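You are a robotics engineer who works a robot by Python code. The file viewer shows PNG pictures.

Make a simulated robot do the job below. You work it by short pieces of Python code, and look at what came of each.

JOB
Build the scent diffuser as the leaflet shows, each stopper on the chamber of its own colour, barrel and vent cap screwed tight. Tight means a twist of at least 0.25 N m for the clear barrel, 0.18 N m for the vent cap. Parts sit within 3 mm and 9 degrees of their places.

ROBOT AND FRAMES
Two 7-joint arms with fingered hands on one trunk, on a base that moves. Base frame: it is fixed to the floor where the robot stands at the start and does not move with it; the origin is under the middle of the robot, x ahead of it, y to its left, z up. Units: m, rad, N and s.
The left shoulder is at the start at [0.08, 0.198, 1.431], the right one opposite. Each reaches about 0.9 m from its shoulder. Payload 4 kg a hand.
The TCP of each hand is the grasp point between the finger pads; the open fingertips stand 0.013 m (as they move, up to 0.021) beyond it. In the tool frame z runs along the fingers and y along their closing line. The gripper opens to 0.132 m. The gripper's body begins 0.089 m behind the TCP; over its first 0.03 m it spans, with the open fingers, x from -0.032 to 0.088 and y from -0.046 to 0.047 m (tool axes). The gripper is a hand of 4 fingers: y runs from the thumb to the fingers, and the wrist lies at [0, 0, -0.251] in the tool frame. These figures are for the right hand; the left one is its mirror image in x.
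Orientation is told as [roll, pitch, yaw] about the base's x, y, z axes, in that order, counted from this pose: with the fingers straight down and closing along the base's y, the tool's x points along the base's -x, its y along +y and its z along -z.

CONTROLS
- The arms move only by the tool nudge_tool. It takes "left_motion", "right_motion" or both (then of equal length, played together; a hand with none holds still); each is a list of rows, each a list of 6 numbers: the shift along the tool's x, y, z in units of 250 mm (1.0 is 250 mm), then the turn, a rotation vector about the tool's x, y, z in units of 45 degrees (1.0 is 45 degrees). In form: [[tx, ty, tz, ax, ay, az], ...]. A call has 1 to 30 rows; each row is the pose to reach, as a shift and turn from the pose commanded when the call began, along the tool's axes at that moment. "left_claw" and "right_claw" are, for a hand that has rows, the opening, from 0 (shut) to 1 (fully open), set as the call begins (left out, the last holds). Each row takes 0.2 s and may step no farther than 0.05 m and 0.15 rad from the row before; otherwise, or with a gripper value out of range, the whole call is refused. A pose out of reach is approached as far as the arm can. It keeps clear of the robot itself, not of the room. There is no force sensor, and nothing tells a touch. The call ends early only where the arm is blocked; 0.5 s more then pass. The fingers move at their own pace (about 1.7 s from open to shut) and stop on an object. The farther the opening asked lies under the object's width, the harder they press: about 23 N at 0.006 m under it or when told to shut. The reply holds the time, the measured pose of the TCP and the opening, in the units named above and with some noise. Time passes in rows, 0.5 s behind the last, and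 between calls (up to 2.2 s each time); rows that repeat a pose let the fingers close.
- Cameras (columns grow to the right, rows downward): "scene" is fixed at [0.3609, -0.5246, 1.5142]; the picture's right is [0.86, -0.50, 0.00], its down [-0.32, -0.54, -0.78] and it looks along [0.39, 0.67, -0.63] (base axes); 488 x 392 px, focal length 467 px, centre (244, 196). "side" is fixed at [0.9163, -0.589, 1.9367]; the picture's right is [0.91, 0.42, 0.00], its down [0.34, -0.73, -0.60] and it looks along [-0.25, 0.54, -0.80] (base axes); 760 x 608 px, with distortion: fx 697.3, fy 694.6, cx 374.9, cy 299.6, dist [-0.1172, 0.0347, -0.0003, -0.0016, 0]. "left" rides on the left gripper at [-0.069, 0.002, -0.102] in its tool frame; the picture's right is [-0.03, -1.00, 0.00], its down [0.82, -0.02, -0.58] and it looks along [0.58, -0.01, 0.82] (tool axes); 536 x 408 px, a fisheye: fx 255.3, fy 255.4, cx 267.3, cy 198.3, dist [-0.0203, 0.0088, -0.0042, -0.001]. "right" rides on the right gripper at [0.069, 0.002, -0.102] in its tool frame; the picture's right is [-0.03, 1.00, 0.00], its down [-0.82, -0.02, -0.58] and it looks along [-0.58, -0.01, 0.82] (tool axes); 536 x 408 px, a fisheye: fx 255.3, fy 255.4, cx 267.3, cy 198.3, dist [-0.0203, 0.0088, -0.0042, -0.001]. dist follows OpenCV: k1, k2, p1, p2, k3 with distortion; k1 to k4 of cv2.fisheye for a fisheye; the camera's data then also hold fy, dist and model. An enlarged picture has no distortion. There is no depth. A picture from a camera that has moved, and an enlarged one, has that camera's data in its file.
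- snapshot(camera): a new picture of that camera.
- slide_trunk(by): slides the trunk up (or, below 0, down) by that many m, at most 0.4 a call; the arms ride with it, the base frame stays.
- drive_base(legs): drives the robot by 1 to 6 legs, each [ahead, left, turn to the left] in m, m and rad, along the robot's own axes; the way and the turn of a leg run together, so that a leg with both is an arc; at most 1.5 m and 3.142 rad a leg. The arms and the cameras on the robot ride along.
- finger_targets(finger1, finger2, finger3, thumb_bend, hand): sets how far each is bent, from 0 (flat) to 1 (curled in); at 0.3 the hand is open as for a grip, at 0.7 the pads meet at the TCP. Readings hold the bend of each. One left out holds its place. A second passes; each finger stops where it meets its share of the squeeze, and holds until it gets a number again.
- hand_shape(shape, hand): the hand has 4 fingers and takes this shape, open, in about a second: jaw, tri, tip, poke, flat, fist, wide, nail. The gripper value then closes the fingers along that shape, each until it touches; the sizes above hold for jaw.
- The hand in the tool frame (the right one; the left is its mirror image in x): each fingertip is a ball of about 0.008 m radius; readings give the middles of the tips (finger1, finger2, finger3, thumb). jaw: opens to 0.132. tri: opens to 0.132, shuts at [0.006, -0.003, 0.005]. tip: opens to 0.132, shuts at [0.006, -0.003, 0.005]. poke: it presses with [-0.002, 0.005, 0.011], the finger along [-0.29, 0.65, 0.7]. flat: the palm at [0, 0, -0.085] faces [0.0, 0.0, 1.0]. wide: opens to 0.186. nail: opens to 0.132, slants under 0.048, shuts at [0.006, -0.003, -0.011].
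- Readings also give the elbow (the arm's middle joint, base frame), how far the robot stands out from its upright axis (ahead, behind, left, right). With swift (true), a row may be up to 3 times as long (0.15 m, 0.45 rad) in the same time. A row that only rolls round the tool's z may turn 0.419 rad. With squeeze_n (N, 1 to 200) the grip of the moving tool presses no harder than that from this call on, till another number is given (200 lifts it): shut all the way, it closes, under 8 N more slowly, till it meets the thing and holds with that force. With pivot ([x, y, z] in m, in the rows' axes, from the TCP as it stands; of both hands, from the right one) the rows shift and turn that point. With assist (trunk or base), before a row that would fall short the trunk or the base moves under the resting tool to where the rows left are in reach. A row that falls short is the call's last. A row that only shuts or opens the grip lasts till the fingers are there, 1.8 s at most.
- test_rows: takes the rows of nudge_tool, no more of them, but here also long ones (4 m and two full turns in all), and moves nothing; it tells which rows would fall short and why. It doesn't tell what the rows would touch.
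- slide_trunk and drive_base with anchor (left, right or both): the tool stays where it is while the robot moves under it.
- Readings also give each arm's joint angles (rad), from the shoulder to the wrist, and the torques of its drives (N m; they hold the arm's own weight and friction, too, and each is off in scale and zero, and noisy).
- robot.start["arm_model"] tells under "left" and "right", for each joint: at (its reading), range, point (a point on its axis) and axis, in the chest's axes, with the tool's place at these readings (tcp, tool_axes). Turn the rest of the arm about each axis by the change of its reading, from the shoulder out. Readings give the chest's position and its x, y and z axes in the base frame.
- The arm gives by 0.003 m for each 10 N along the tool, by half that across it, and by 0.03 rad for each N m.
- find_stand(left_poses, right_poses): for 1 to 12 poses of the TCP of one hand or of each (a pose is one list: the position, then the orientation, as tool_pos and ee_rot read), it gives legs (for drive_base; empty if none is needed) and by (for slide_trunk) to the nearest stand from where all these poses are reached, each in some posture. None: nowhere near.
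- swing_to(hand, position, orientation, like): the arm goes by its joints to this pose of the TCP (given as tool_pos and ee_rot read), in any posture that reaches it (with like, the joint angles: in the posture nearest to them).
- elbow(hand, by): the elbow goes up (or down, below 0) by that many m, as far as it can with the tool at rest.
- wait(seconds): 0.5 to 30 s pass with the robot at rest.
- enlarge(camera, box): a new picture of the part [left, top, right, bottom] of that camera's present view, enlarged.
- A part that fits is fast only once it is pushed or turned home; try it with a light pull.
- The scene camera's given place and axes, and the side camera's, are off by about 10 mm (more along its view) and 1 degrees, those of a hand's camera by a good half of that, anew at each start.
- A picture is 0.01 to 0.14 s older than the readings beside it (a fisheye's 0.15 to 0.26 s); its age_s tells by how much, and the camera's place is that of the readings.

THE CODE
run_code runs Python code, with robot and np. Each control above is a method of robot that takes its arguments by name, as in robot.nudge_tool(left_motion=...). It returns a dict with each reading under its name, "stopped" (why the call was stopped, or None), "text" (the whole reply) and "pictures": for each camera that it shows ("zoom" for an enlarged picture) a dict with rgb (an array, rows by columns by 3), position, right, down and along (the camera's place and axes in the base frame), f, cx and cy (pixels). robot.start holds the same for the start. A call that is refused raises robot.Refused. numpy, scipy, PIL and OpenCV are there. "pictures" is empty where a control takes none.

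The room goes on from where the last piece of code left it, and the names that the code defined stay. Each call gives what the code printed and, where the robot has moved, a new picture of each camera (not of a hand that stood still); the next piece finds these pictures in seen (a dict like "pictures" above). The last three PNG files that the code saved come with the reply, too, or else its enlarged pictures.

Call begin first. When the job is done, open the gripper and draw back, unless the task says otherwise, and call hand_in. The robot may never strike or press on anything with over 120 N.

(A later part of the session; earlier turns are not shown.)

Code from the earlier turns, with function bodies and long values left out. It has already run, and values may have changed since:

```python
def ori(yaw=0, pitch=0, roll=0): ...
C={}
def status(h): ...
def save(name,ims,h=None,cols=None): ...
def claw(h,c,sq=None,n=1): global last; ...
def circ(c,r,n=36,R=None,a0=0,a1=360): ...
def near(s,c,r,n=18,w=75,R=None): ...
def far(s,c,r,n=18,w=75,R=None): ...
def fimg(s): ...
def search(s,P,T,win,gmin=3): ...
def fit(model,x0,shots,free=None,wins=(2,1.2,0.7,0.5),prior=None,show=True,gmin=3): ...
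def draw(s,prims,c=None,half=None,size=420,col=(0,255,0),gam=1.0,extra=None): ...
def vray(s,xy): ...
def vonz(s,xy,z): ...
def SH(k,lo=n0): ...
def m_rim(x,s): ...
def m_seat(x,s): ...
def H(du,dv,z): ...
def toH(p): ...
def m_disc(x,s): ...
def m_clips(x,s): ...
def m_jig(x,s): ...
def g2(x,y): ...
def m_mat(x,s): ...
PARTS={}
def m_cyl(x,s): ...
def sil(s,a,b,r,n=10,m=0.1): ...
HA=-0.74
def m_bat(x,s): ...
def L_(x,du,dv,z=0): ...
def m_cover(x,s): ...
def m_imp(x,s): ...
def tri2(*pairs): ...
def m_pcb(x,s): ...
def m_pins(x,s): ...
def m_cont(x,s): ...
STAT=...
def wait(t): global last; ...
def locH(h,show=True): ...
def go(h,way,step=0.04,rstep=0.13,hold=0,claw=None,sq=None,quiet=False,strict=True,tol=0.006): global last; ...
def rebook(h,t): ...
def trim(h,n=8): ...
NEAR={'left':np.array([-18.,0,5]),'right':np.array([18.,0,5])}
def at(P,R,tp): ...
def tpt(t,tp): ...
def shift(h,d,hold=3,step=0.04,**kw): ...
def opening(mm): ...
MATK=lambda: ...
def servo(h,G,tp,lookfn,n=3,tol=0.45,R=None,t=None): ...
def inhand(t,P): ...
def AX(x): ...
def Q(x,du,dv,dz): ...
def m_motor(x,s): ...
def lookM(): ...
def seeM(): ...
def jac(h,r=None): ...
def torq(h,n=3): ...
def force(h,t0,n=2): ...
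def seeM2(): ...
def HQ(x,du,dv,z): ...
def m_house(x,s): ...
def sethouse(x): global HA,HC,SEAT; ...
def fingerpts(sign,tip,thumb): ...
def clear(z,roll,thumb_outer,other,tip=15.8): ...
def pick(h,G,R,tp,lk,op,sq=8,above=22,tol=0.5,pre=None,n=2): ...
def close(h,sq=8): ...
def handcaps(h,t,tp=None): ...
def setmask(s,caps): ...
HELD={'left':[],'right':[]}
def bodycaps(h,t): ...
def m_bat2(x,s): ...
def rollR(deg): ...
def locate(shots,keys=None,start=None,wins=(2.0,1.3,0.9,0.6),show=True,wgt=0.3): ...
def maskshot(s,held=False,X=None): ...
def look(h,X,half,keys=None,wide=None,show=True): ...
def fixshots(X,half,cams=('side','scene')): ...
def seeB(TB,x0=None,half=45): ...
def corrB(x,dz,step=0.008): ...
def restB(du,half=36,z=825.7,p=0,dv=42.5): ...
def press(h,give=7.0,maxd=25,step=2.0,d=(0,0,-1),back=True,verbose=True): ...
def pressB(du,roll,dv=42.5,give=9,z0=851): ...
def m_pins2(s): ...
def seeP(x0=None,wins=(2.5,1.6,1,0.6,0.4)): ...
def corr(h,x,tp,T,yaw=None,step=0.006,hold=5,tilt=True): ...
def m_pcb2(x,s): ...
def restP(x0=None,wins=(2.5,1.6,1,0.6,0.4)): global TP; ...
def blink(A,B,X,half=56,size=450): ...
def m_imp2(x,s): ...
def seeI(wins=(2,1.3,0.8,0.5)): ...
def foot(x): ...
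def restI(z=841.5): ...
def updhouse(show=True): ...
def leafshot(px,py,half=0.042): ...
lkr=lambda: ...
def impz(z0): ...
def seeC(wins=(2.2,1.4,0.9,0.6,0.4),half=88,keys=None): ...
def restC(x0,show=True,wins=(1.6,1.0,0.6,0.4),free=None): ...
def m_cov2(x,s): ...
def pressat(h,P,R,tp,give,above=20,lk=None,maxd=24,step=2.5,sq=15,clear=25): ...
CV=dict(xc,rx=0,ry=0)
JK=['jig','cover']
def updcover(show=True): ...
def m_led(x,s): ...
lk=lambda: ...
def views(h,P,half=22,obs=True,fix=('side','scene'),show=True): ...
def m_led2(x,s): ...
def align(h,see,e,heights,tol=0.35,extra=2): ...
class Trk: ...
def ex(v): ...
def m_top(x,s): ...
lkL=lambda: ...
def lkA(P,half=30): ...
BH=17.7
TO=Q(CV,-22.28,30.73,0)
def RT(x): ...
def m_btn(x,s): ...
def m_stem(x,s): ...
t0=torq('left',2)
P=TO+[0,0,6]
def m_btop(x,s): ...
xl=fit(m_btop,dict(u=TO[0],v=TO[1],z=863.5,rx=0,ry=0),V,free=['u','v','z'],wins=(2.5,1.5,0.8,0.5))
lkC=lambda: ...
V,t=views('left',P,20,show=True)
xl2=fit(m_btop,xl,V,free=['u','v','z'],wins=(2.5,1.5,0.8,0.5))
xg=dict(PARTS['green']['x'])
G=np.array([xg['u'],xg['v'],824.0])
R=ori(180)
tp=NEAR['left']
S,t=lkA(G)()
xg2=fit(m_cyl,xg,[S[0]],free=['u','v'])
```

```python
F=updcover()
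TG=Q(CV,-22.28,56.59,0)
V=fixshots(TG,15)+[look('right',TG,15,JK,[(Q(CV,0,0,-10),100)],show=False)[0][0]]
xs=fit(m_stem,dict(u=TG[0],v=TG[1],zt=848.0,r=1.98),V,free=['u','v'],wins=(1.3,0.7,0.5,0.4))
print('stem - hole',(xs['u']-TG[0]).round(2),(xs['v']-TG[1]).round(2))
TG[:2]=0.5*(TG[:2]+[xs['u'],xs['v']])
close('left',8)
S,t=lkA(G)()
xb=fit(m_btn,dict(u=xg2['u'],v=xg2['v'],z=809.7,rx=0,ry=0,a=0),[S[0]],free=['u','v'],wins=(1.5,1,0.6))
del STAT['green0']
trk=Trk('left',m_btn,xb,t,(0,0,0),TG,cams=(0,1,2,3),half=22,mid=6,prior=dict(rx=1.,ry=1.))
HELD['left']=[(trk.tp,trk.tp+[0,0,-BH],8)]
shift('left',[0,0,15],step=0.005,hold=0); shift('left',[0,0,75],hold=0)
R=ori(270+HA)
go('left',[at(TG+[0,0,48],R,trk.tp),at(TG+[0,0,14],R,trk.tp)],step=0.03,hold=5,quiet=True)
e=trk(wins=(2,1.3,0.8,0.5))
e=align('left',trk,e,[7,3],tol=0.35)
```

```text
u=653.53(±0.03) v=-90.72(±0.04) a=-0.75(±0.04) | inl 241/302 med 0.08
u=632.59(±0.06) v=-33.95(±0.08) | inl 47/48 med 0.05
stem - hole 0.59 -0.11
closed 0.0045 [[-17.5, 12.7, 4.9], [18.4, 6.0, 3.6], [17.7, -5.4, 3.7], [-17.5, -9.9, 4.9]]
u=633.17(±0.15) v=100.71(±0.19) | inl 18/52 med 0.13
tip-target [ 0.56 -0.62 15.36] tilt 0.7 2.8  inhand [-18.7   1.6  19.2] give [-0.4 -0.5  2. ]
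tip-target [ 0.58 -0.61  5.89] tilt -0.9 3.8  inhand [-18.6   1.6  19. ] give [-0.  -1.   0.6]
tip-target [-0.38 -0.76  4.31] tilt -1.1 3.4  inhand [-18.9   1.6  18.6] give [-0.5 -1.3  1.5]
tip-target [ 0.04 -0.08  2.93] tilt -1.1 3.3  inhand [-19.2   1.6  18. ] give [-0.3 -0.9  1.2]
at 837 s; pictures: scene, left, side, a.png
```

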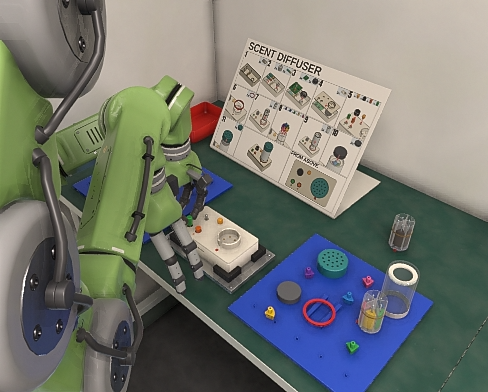

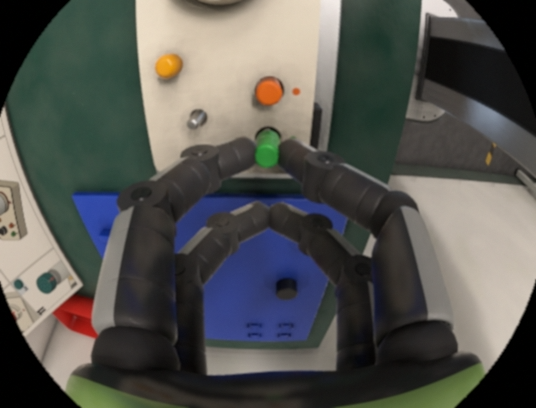

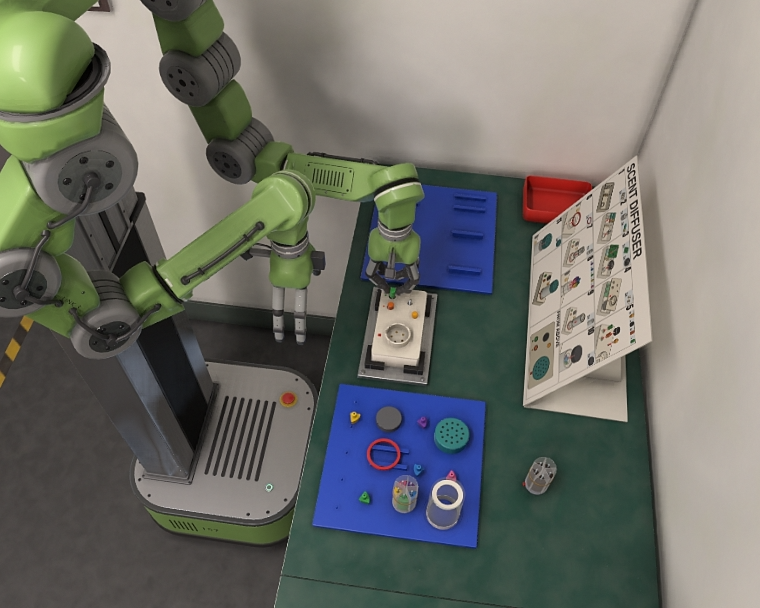

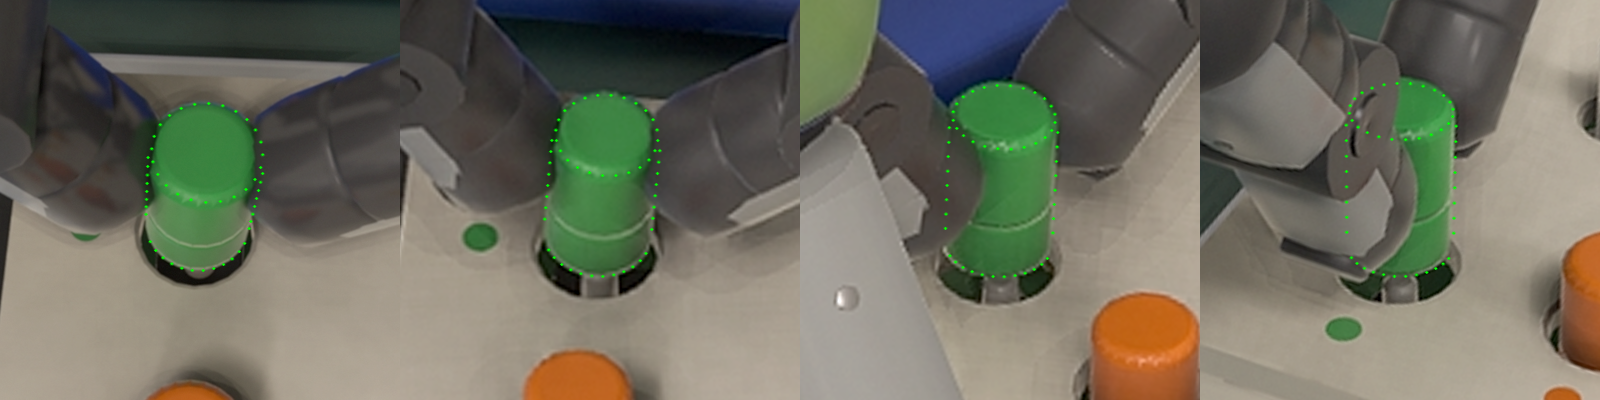

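```python
x=dict(trk.x); x['rx']*=0.7; x['ry']*=0.7
corr('left',x,trk.tp,TG+[0,0,1.8]); e=trk()
t0=torq('left',2)
k=0.8 if np.abs(e[:2]).max()>0.35 else 0
shift('left',[-e[0]*k,-e[1]*k,-e[2]-1.0],step=0.001,hold=4); print(force('left',t0).round(1))
shift('left',[0,0,-1.8],step=0.001,hold=4); print(force('left',t0).round(1))
shift('left',[0,0,-1.8],step=0.001,hold=4); print(force('left',t0).round(1),status('left'))
P=TG+[0,0,6]; V,t=views('left',P,20,show=True)
save('a.png',[draw(s,[],P,20,420,gam=0.8) for s in V])
```

```text
tip-target [-0.61  0.55  2.06] tilt -0.5 1.0  inhand [-18.9   1.5  18.7] give [-0.9 -0.6  2.2]
[-0.4  0.4  0.6 -0.  -0.  -0. ]
[ 0.1  0.4 -0.2  0.   0.1 -0. ]
[-1.2  0.3 -2.6 -0.1 -0.1 -0. ] left pos [629.5 -15.  864.8] dpos [-1.5 -0.5  1.3] drot(deg) [ 0.29 -0.28  0.03] w 4.1
loc left [630.  -15.4 864.8] -cmd [-1.  -0.9  1.3] [ 0.29 -0.28  0.06] -meas [ 0.5 -0.4 -0. ] [-0.   -0.    0.03] inl 93/190
at 844 s; pictures: scene, left, side, a.png
```

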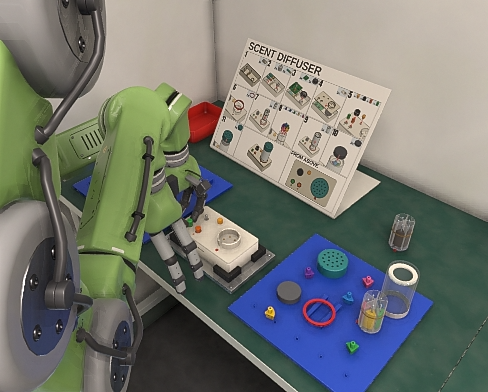

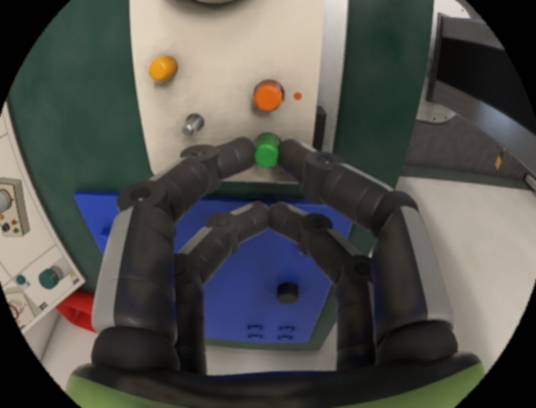

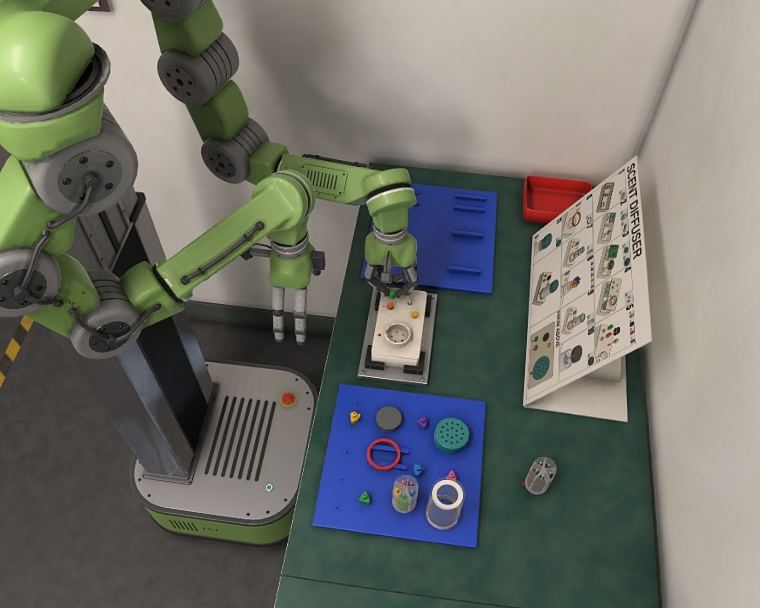

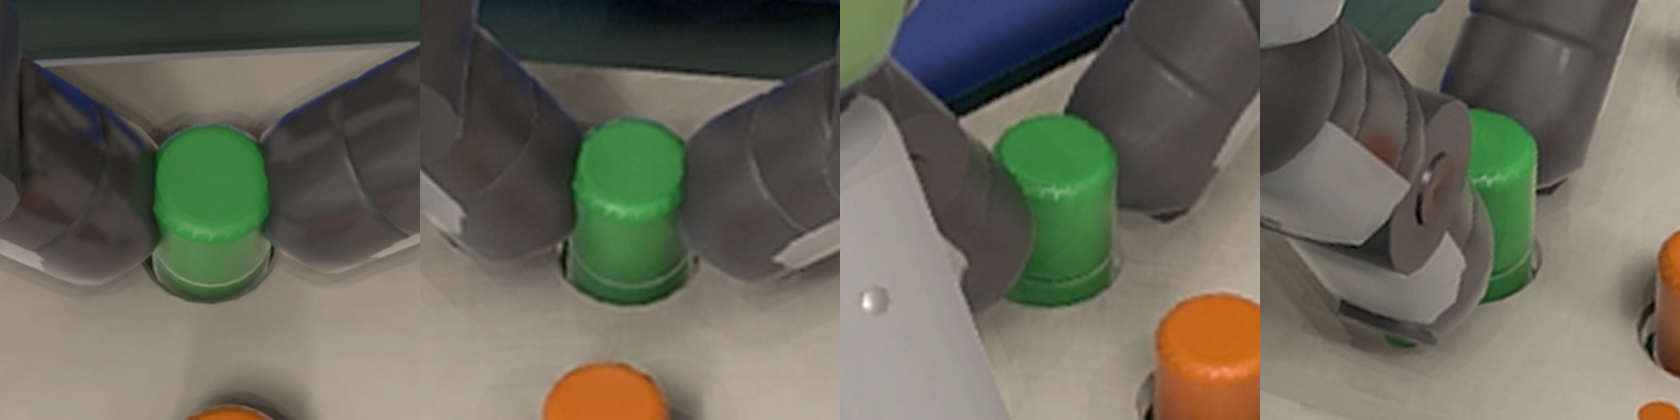

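```python
claw('left',opening(22)); wait(0.5); HELD['left']=[]
shift('left',[0,0,32],step=0.008,hold=3)
V,t=views('left',P,20,show=True)
xl=fit(m_btop,dict(u=TG[0],v=TG[1],z=861.5,rx=0,ry=0),V,free=['u','v','z'],wins=(2.5,1.5,0.8,0.5))
save('a.png',[draw(s,m_btop(xl,s),P,20,420,gam=0.8) for s in V])
```

```text
loc left [631.5 -15.3 896.6] -cmd [ 0.5 -0.8  1.1] [ 0.35 -0.26  0.05] -meas [ 1.3 -0.2  0. ] [-0.   -0.1   0.07] inl 142/259
u=631.94(±0.05) v=-33.77(±0.08) z=859.76(±0.12) | inl 103/144 med 0.13
at 848 s; pictures: scene, left, side, a.png
```

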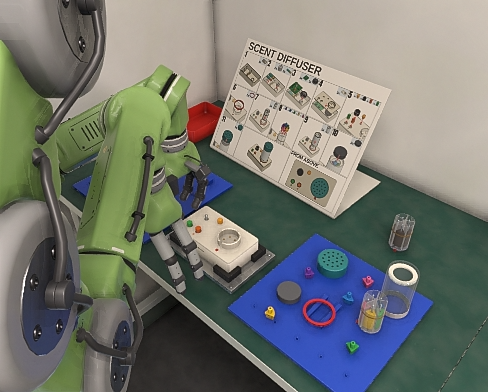

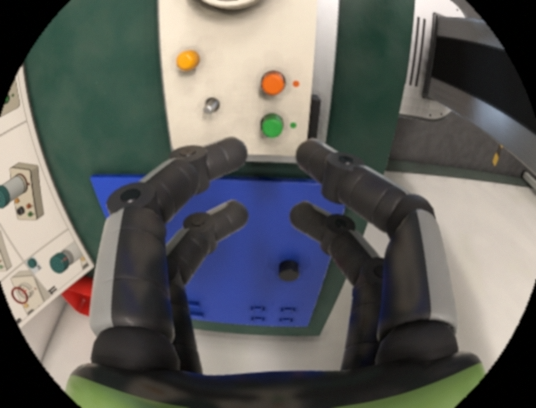

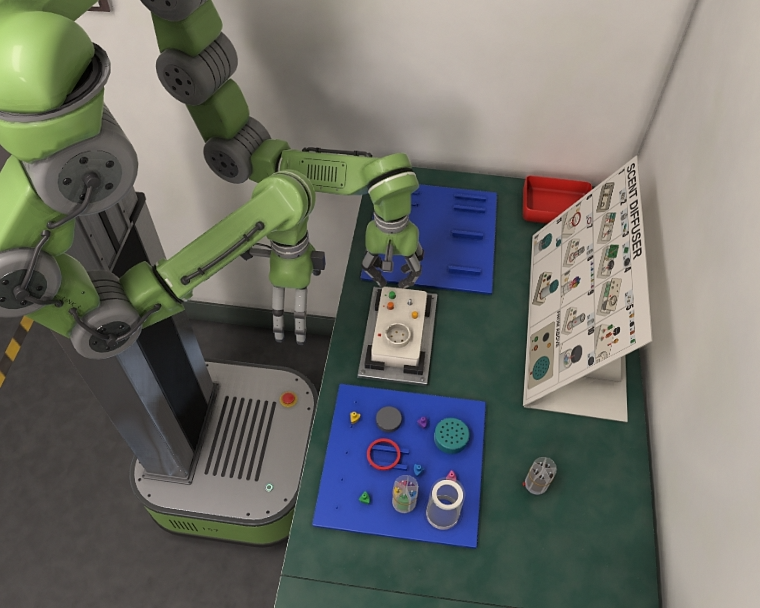

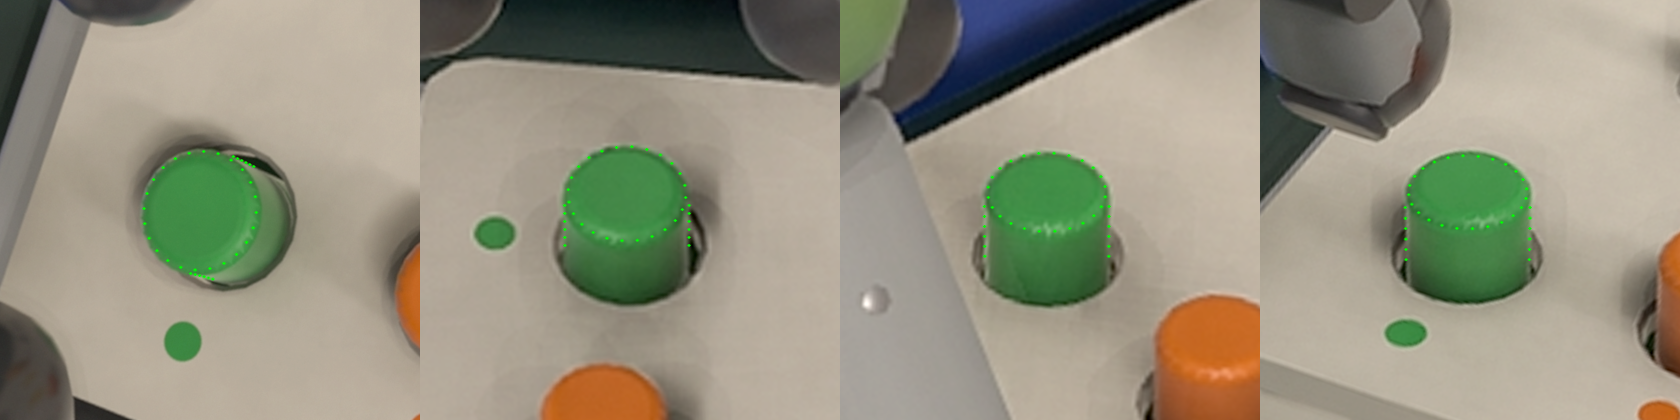

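```python
R=ori(270+HA)
lkC=lambda: look('left',TG+[0,0,8],40,JK,[(Q(CV,0,0,-10),90)],show=False)
pressat('left',[xl['u'],xl['v']+0.8,860.5+8.2],R,NEAR['left'],give=8,above=14,lk=lkC,maxd=18,step=2.0)
V,t=views('left',P,20,show=True)
xl2=fit(m_btop,xl,V,free=['u','v','z'],wins=(2.5,1.5,0.8,0.5))
ims=[draw(s,m_btop(xl2,s),P,20,360,gam=0.8) for s in V]
xk=dict(PARTS['knob']['x']); G=np.array([xk['u'],xk['v'],820.0]); R=ori(180); tp=NEAR['left']
shift('left',[0,0,20],hold=0)
go('left',[at(G+[0,0,90],R,tp),at(G+[0,0,35],R,tp)],claw=opening(38),hold=4,quiet=True)
S,t=lkA(G)(); F=fixshots(G,30)
xk2=fit(m_cyl,xk,[S[0]]+F[:1],free=['u','v'])
ims+=[draw(s,m_cyl(xk2,s),G,22,360,gam=0.5) for s in [S[0],F[0]]]+[draw(s,[],G,22,360,gam=0.5) for s in [S[0],F[0]]]
save('a.png',ims,cols=4)
```

```text
press cmd:moved/force 2:3.7/1N 4:2.1/3N 6:3.3/5N 8:3.6/9N 10:3.8/12N 12:4.3/16N 14:4.7/19N | give 9.3 left pos [633.7 -14.6 872.4] dpos [ 0.5 -1.2 10.3] drot(deg) [-0.47 -0.62  0.13] w 0.0 [[-17.9, 7.3, 5.0], [18.4, 4.6, 5.3], [18.6, -4.4, 4.4], [-17.6, -3.0, 3.8]]
loc left [631.8 -13.8 895.2] -cmd [-1.5 -0.4 -1.2] [ 0.34 -0.35  0.2 ] -meas [ 1.2  0.3 -0.7] [ 0.05 -0.06  0.07] inl 123/255
u=631.89(±0.06) v=-34.39(±0.08) z=860.22(±0.12) | inl 97/144 med 0.15
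u=609.52(±0.06) v=151.88(±0.06) | inl 88/104 med 0.11
at 865 s; pictures: scene, left, side, a.png
```

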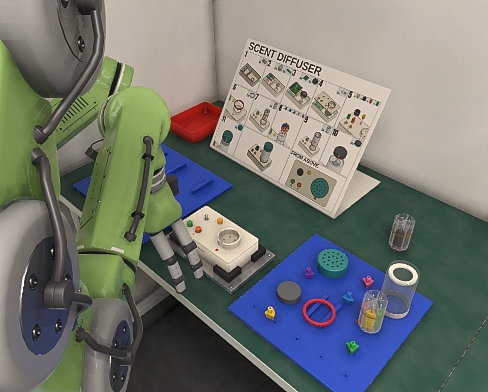

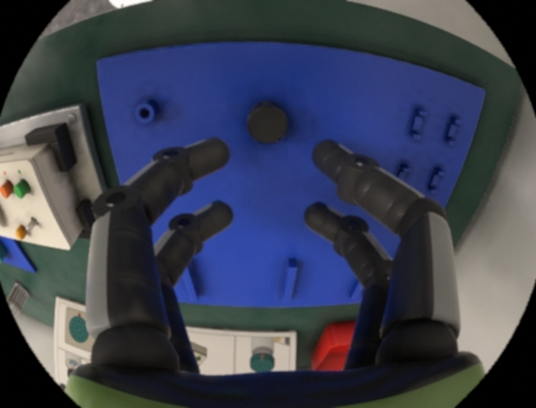

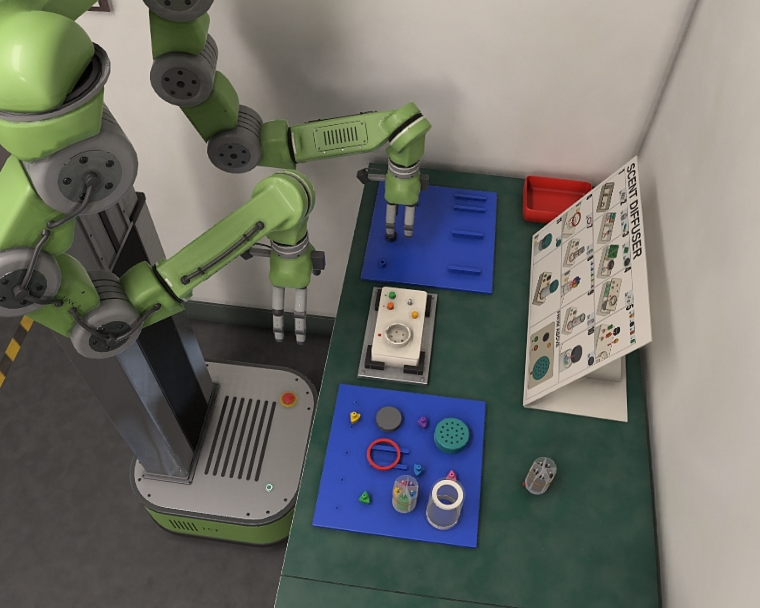

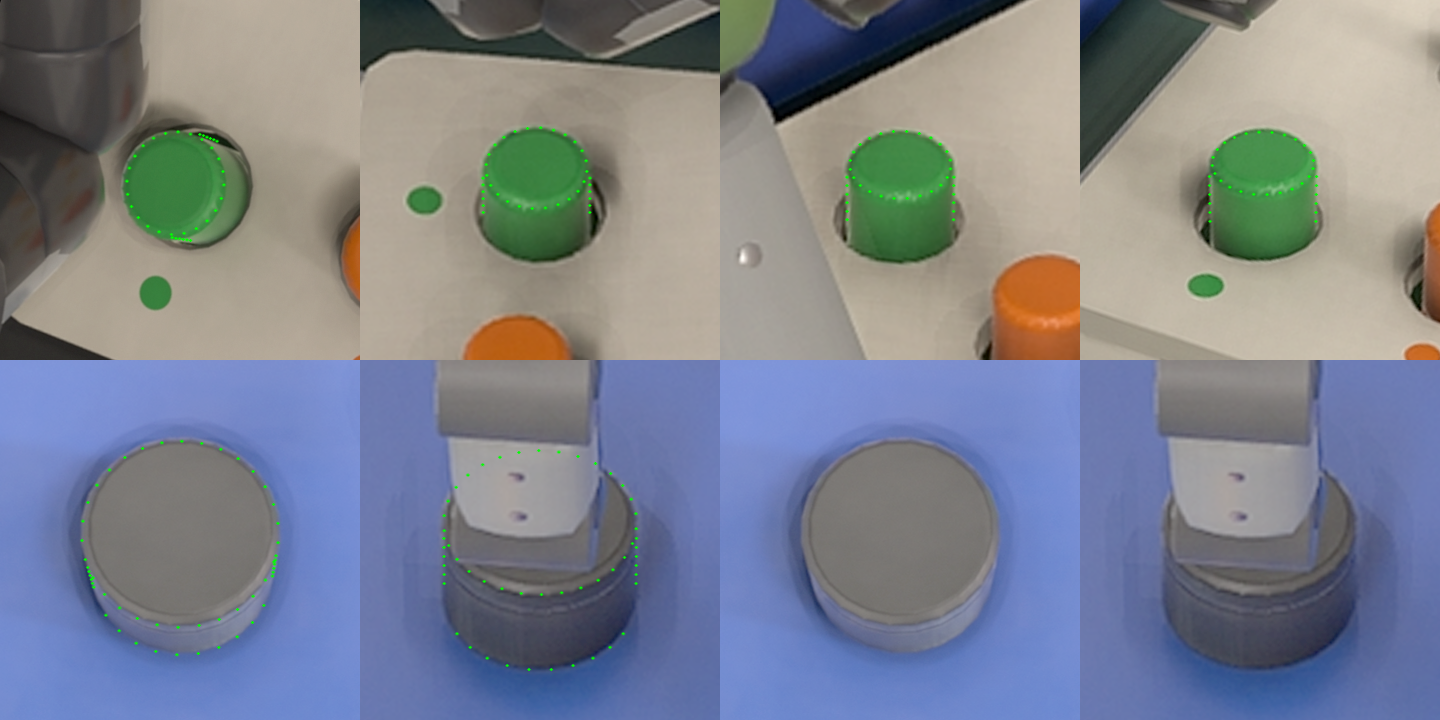

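```python
F=updcover()
TK=Q(CV,13.55,44.59,10.9)
V=fixshots(TK,15)+[look('right',TK,15,JK,[(Q(CV,0,0,-10),100)],show=False)[0][0]]
def m_sh(x,s):
    c=lambda z:[x['u'],x['v'],z]
    return [far(s,c(x['zt']),x['r']-0.3,8,75)]+sil(s,c(x['zt']-9),c(x['zt']-1),x['r'],8,0.1)
xs=fit(m_sh,dict(u=TK[0],v=TK[1],zt=862.2,r=2.97),V,wins=(1.3,0.7,0.5,0.4))
print('shaft - hole',(xs['u']-TK[0]).round(2),(xs['v']-TK[1]).round(2))
TK=np.array([xs['u'],xs['v'],xs['zt']])
save('b.png',[draw(s,m_sh(xs,s),TK-[0,0,4],14,400,gam=0.8) for s in V])
G=np.array([xk2['u'],xk2['v'],819.8]); R=ori(180)
go('left',[at(G+[0,0,22],R,tp)],hold=3,quiet=True)
S,t=lkA(G)(); e=G+[0,0,22]-tpt(t,tp); shift('left',[e[0],e[1],0],hold=1); shift('left',[0,0,e[2]-22],step=0.008,hold=4)
t=servo('left',G,tp,lkA(G),n=2,tol=0.5)
close('left',10)
KH=13.8
def m_knob(x,s):
    R=RT(x); return [circ(Q(x,0,0,KH-0.3),11.55,36,R)]+sil(s,Q(x,0,0,0),Q(x,0,0,KH-1),11.77,6,0.1)+[near(s,Q(x,0,0,0),11.7,16,65,R)]
S,t=lkA(G)()
xb=fit(m_knob,dict(u=xk2['u'],v=xk2['v'],z=809.7,rx=0,ry=0,a=0),[S[0]],free=['u','v'],wins=(1.5,1,0.6))
save('a.png',[draw(S[0],m_knob(xb,S[0]),G,30,420,gam=0.6)])
```

```text
u=653.52(±0.03) v=-90.72(±0.04) a=-0.74(±0.04) | inl 232/302 med 0.08
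u=667.92(±0.06) v=-46.18(±0.07) zt=862.43(±0.14) r=2.97(±0.04) | inl 66/72 med 0.05
shaft - hole 0.28 0.13
 err [ 1.93  2.18 -0.3 ]
 err [ 0.16 -0.37  0.11]
closed 0.0114 [[-18.4, 18.7, 4.8], [17.7, 7.2, 5.1], [17.9, -5.9, 5.1], [-18.5, -17.0, 4.9]]
u=609.77(±0.07) v=151.00(±0.10) | inl 46/64 med 0.11
at 871 s; pictures: scene, left, side, b.png, a.png
```

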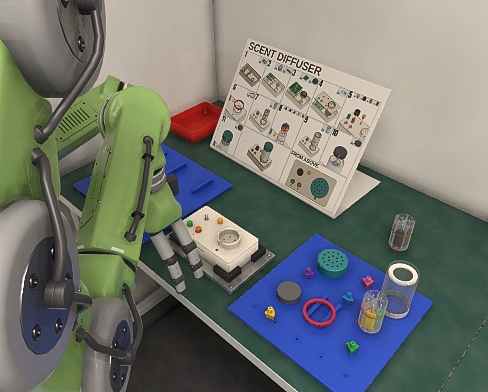

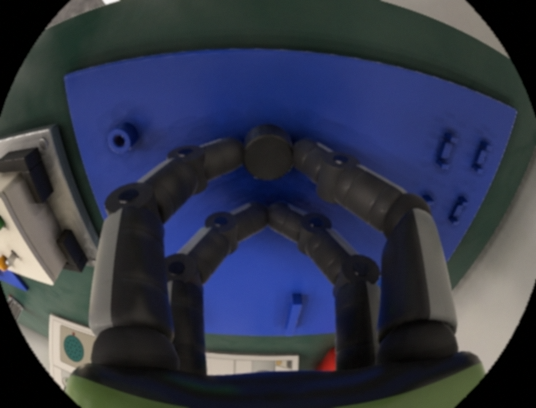

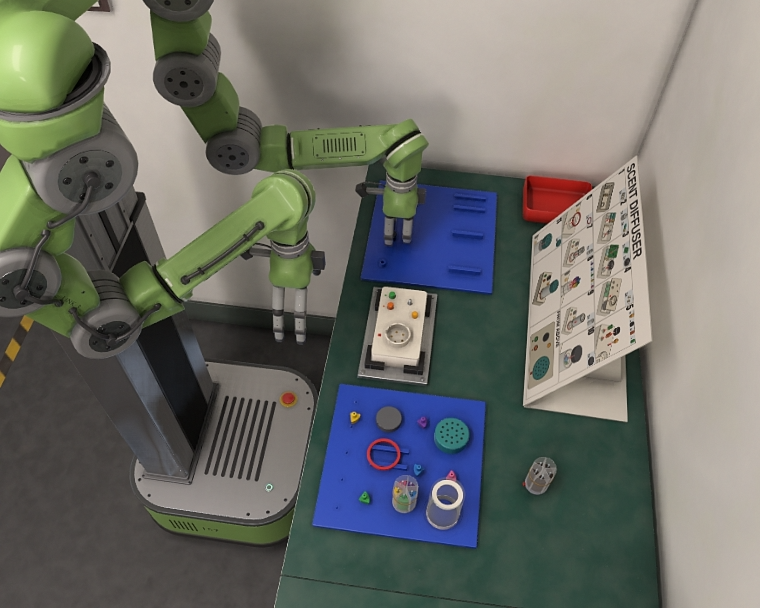

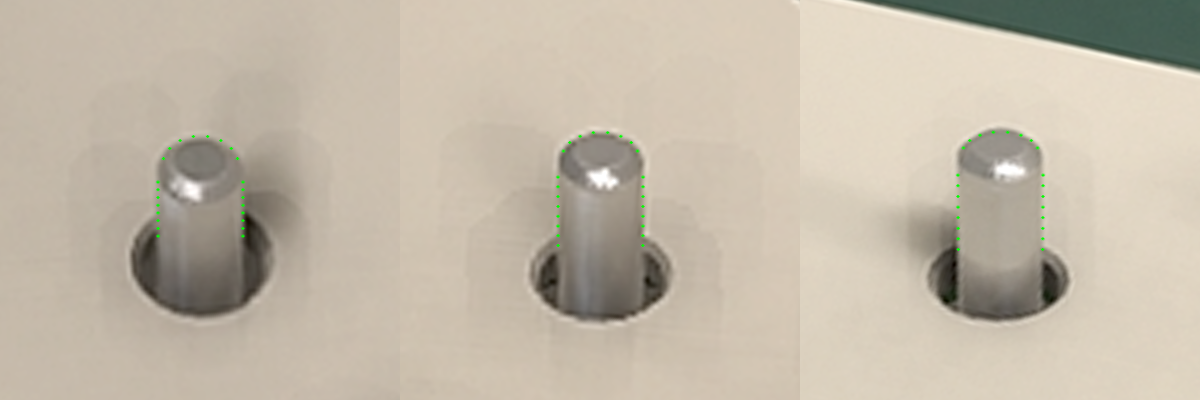

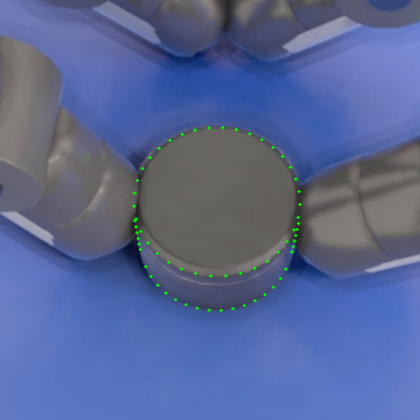

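```python
del STAT['knob0']
trk=Trk('left',m_knob,xb,t,(0,0,0),TK,cams=(0,1,2,3),half=26,mid=4,prior=dict(rx=1.5,ry=1.5))
HELD['left']=[(trk.tp,trk.tp+[0,0,-KH],14)]
shift('left',[0,0,15],step=0.005,hold=0); shift('left',[0,0,85],hold=0)
R=ori(270+HA)
go('left',[at(TK+[0,0,46],R,trk.tp),at(TK+[0,0,13],R,trk.tp)],step=0.03,hold=5,quiet=True)
e=trk(wins=(2,1.3,0.8,0.5))
e=align('left',trk,e,[7,3],tol=0.35)
```

```text
tip-target [ 0.24  0.49 13.66] tilt 0.5 -3.2  inhand [-18.1   2.5  13.8] give [-0.6  1.  -0.5]
tip-target [ 0.64 -0.87  8.5 ] tilt 0.8 -2.9  inhand [-17.8   2.2  13.7] give [ 0.2 -0.3  0.9]
tip-target [-0.98 -0.5   3.12] tilt 0.2 -2.5  inhand [-17.5   2.3  14.3] give [-0.9 -1.   1.6]
tip-target [-0.88 -0.01  3.11] tilt 0.9 -3.0  inhand [-17.7   2.2  14. ] give [-1.6 -0.8  1.8]
tip-target [ 0.79 -0.41  2.06] tilt 0.7 -3.0  inhand [-17.7   2.2  13.9] give [-0.7 -1.2  1.3]
at 883 s; pictures: scene, left, side, a.png
```

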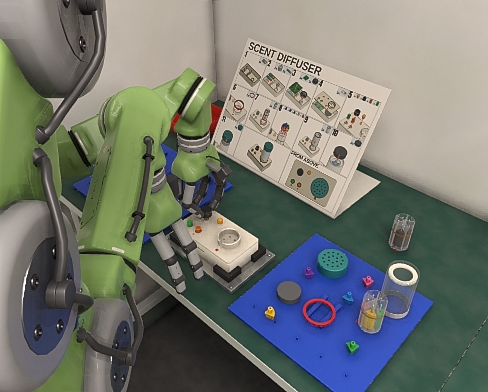

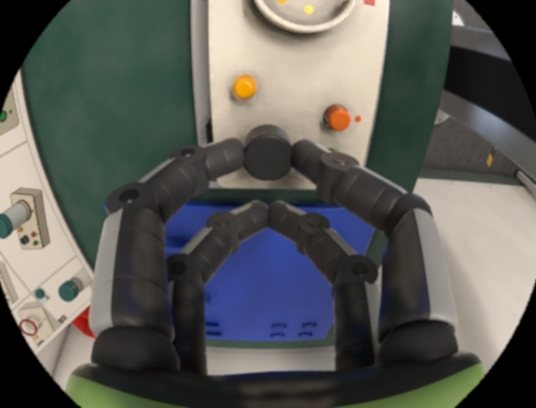

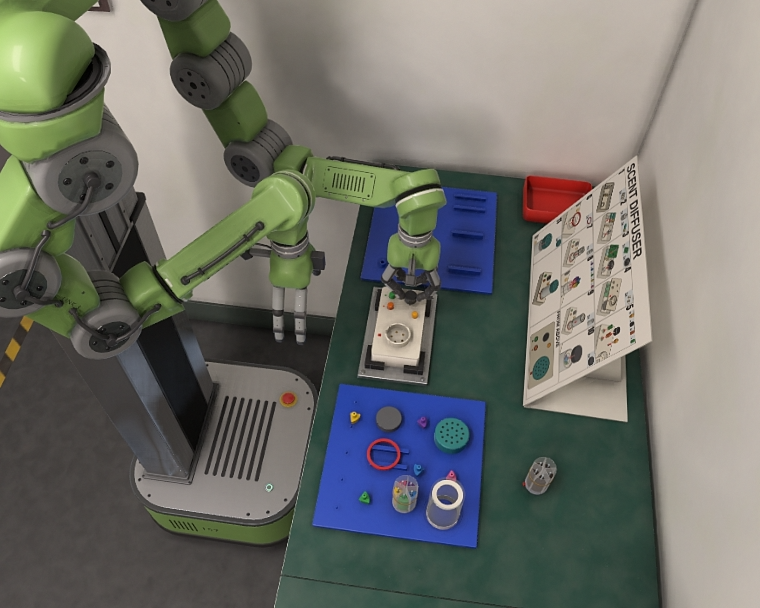

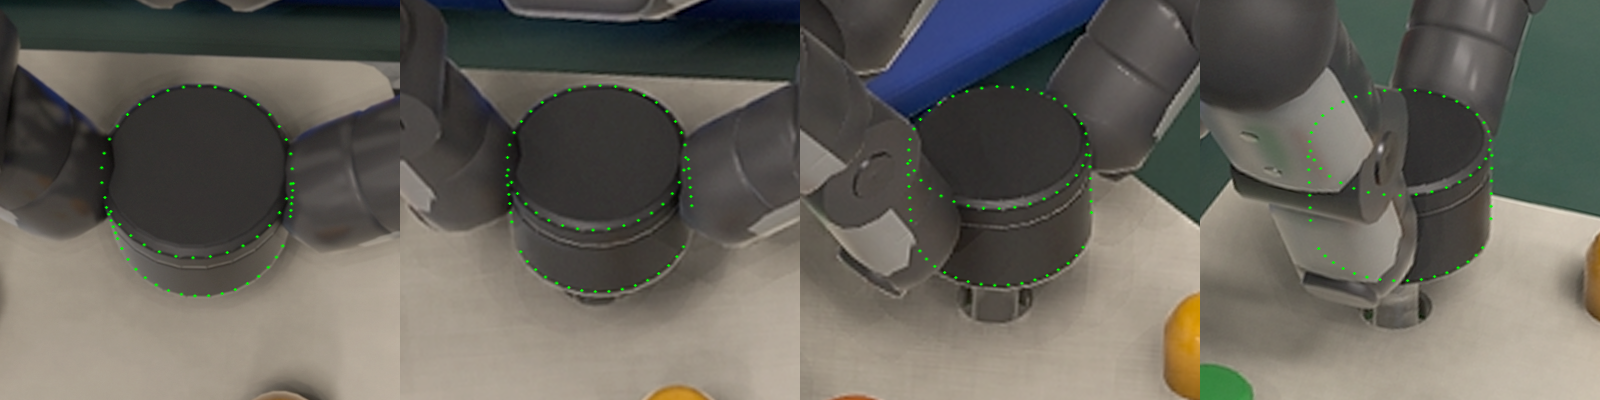

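```python
corr('left',trk.x,trk.tp,TK+[0,0,2.2]); e=trk()
if np.abs(e[:2]).max()>0.4: e=align('left',trk,e,[1.5],tol=0.4,extra=1)
t0=torq('left',2)
k=0.6 if np.abs(e[:2]).max()>0.35 else 0
shift('left',[-e[0]*k,-e[1]*k,-e[2]-1.5],step=0.001,hold=4); print(force('left',t0).round(1))
for i in range(2):
    shift('left',[0,0,-2],step=0.001,hold=4); print(force('left',t0).round(1),status('left'))
e=trk()
```

```text
tip-target [0.69 0.7  1.24] tilt 0.4 -0.3  inhand [-17.7   2.4  13.8] give [-0.2 -0.5  0.3]
tip-target [ 0.06 -0.16  0.9 ] tilt -0.0 -0.4  inhand [-17.7   2.1  13.9] give [-0.1 -0.9  0.3]
[-0.2 -0.   0.3  0.  -0.   0. ]
[-0.  -0.2  0.2  0.1 -0.   0.1] left pos [666.5 -27.6 873.1] dpos [-0.3  0.   0.6] drot(deg) [ 0.41 -0.31 -0.02] w 12.6
[ 0.5 -0.2 -0.1  0.1  0.1  0.1] left pos [666.7 -27.  871.2] dpos [-0.1  0.6  0.7] drot(deg) [ 0.41 -0.31 -0.02] w 12.6
tip-target [-0.4   0.56 -5.45] tilt -0.2 -0.3  inhand [-17.9   2.1  13.7] give [-0.5  0.1  0.1]
at 892 s; pictures: scene, left, side, a.png
```

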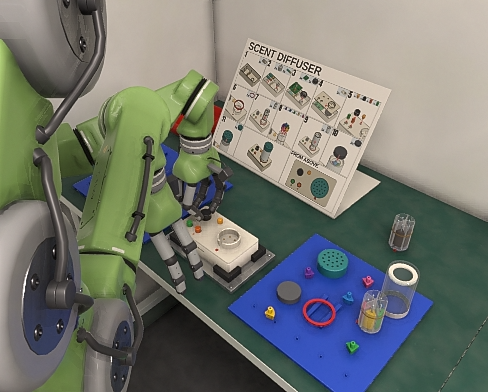

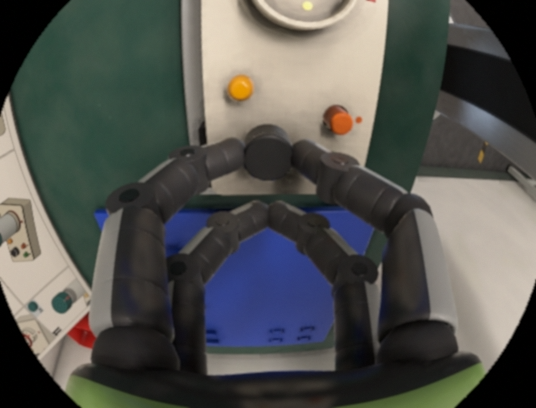

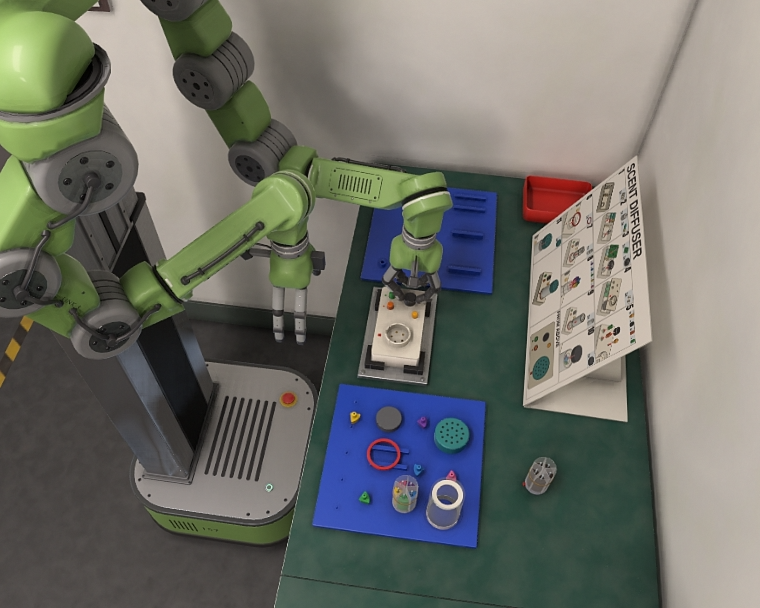

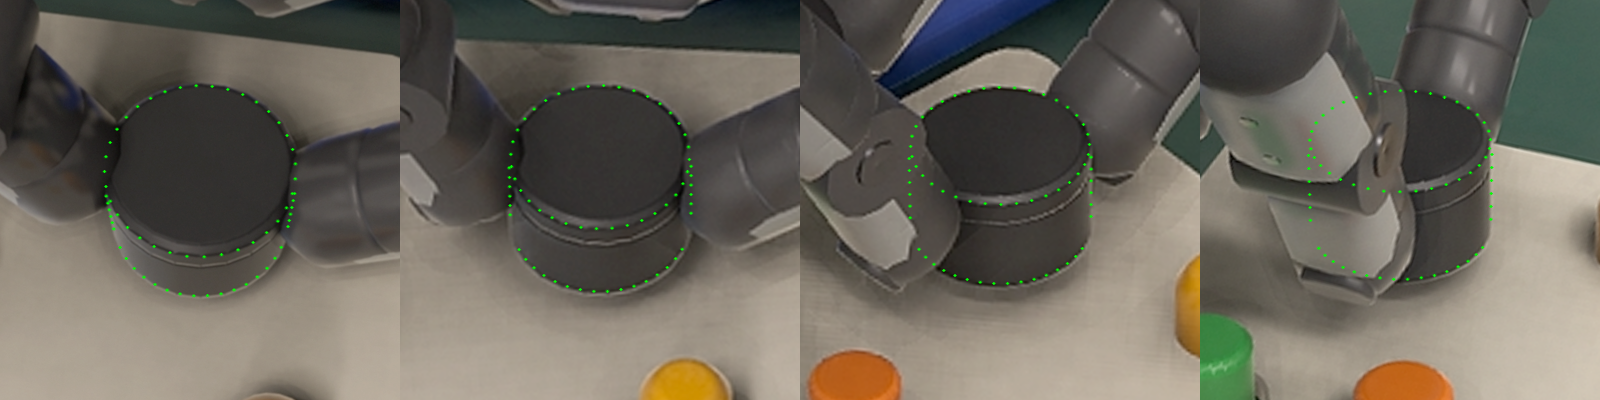

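```python
for i in range(3):
    shift('left',[0.1,-0.15,-1.6],step=0.001,hold=4); fz=force('left',t0); print(fz.round(1),status('left'))
    if fz[2]<-3: break
e=trk()
claw('left',opening(33)); wait(0.5); HELD['left']=[]
shift('left',[0,0,36],step=0.008,hold=3)
P=TK.copy(); V,t=views('left',P,26,show=True)
xk3=fit(m_knob,trk.x,V,free=['u','v','z','rx','ry'],wins=(2.5,1.5,0.8,0.5))
save('a.png',[draw(s,m_knob(xk3,s),P,26,420,gam=0.7) for s in V])
```

```text
[-0.7 -0.2  1.   0.1 -0.1  0. ] left pos [664.7 -27.4 870.8] dpos [-2.2  0.5  1.9] drot(deg) [ 0.41 -0.31 -0.02] w 12.6
[-1.2 -0.4  0.3 -0.1 -0.2  0. ] left pos [665.9 -28.1 866.9] dpos [-1.2 -0.2 -0.4] drot(deg) [ 0.41 -0.31 -0.02] w 12.6
[ 0.1 -0.3 -1.3  0.1 -0.1  0.1] left pos [668.  -28.5 865. ] dpos [ 0.9 -0.4 -0.7] drot(deg) [ 0.41 -0.31 -0.02] w 12.6
tip-target [  1.03  -1.35 -10.2 ] tilt 1.3 -0.2  inhand [-18.2   2.   12.2] give [ 0.6 -1.2 -1.2]
loc left [665.9 -29.2 901.5] -cmd [-1.2 -1.1 -0.1] [ 0.67 -0.4   0.02] -meas [ 0.7  0.8 -0.6] [ 0.14 -0.08  0.04] inl 172/297
u=668.32(±0.07) v=-46.72(±0.08) z=853.05(±0.08) rx=0.71(±0.32) ry=-0.34(±0.32) | inl 172/256 med 0.16
at 901 s; pictures: scene, left, side, a.png
```

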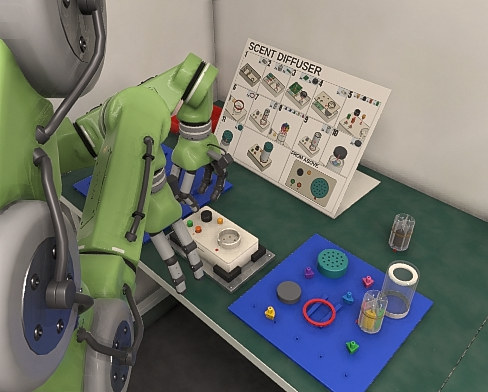

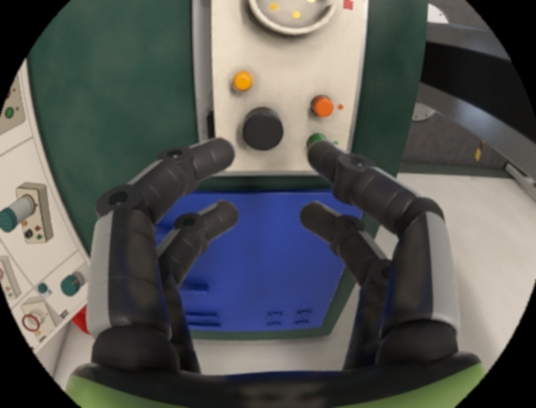

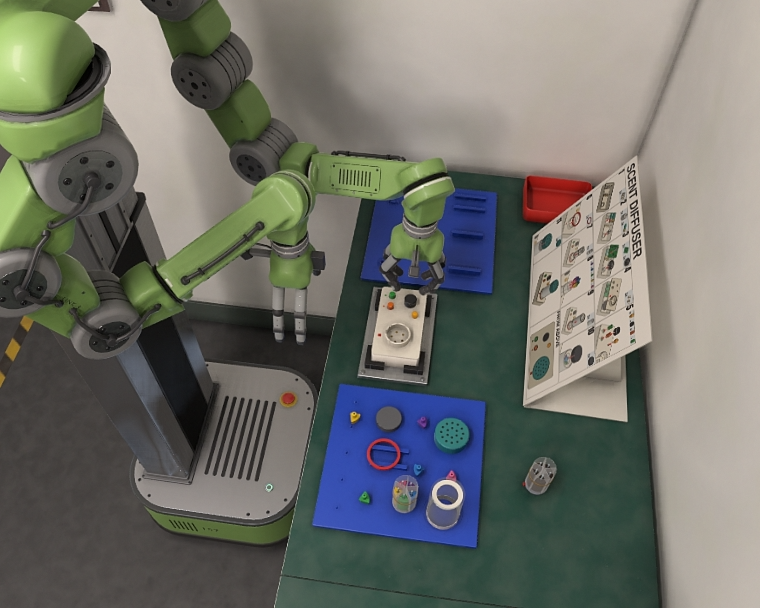

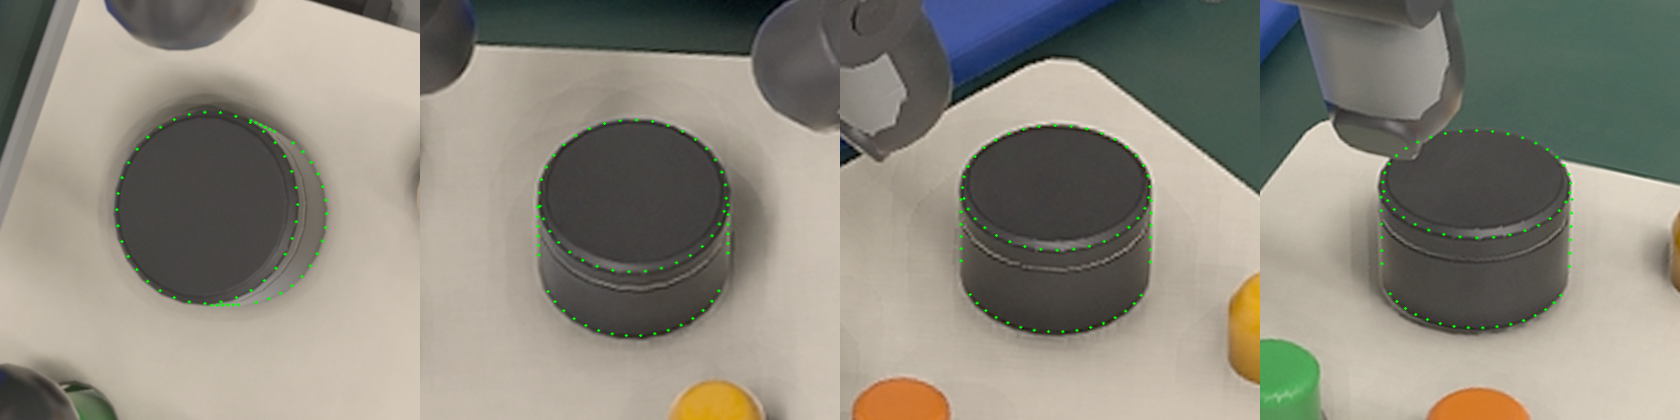

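```python
R=ori(270+HA)
lkC=lambda: look('left',TK,40,JK,[(Q(CV,0,0,-10),90)],show=False)
pressat('left',[xk3['u'],xk3['v']+1.0,866.9+8.3],R,NEAR['left'],give=9,above=14,lk=lkC,maxd=18,step=2.0,clear=40)
V,t=views('left',P,26,show=True)
xk4=fit(m_knob,xk3,V,free=['u','v','z','rx','ry'],wins=(2.5,1.5,0.8,0.5))
save('a.png',[draw(s,m_knob(xk4,s),P,26,420,gam=0.7) for s in V])
```

```text
press cmd:moved/force 2:1.5/-1N 4:1.5/4N 6:1.8/9N 8:2.0/13N 10:2.0/17N 12:2.2/19N | give 9.8 left pos [668.4 -27.7 879.3] dpos [-0.3 -0.9  9.1] drot(deg) [-0.06 -0.57  0.07] w 0.0 [[-18.2, 7.2, 4.1], [17.9, 4.8, 6.4], [18.4, -4.6, 5.9], [-18.6, -2.6, 4.3]]
loc left [668.5 -28.5 919.4] -cmd [-0.2 -1.8 -0.6] [ 0.66 -0.18  0.04] -meas [ 0.4 -0.2 -1.5] [ 0.15 -0.06  0.09] inl 128/276
u=668.00(±0.07) v=-46.45(±0.08) z=853.09(±0.08) rx=0.59(±0.32) ry=-0.29(±0.30) | inl 172/256 med 0.15
at 918 s; pictures: scene, left, side, a.png
```

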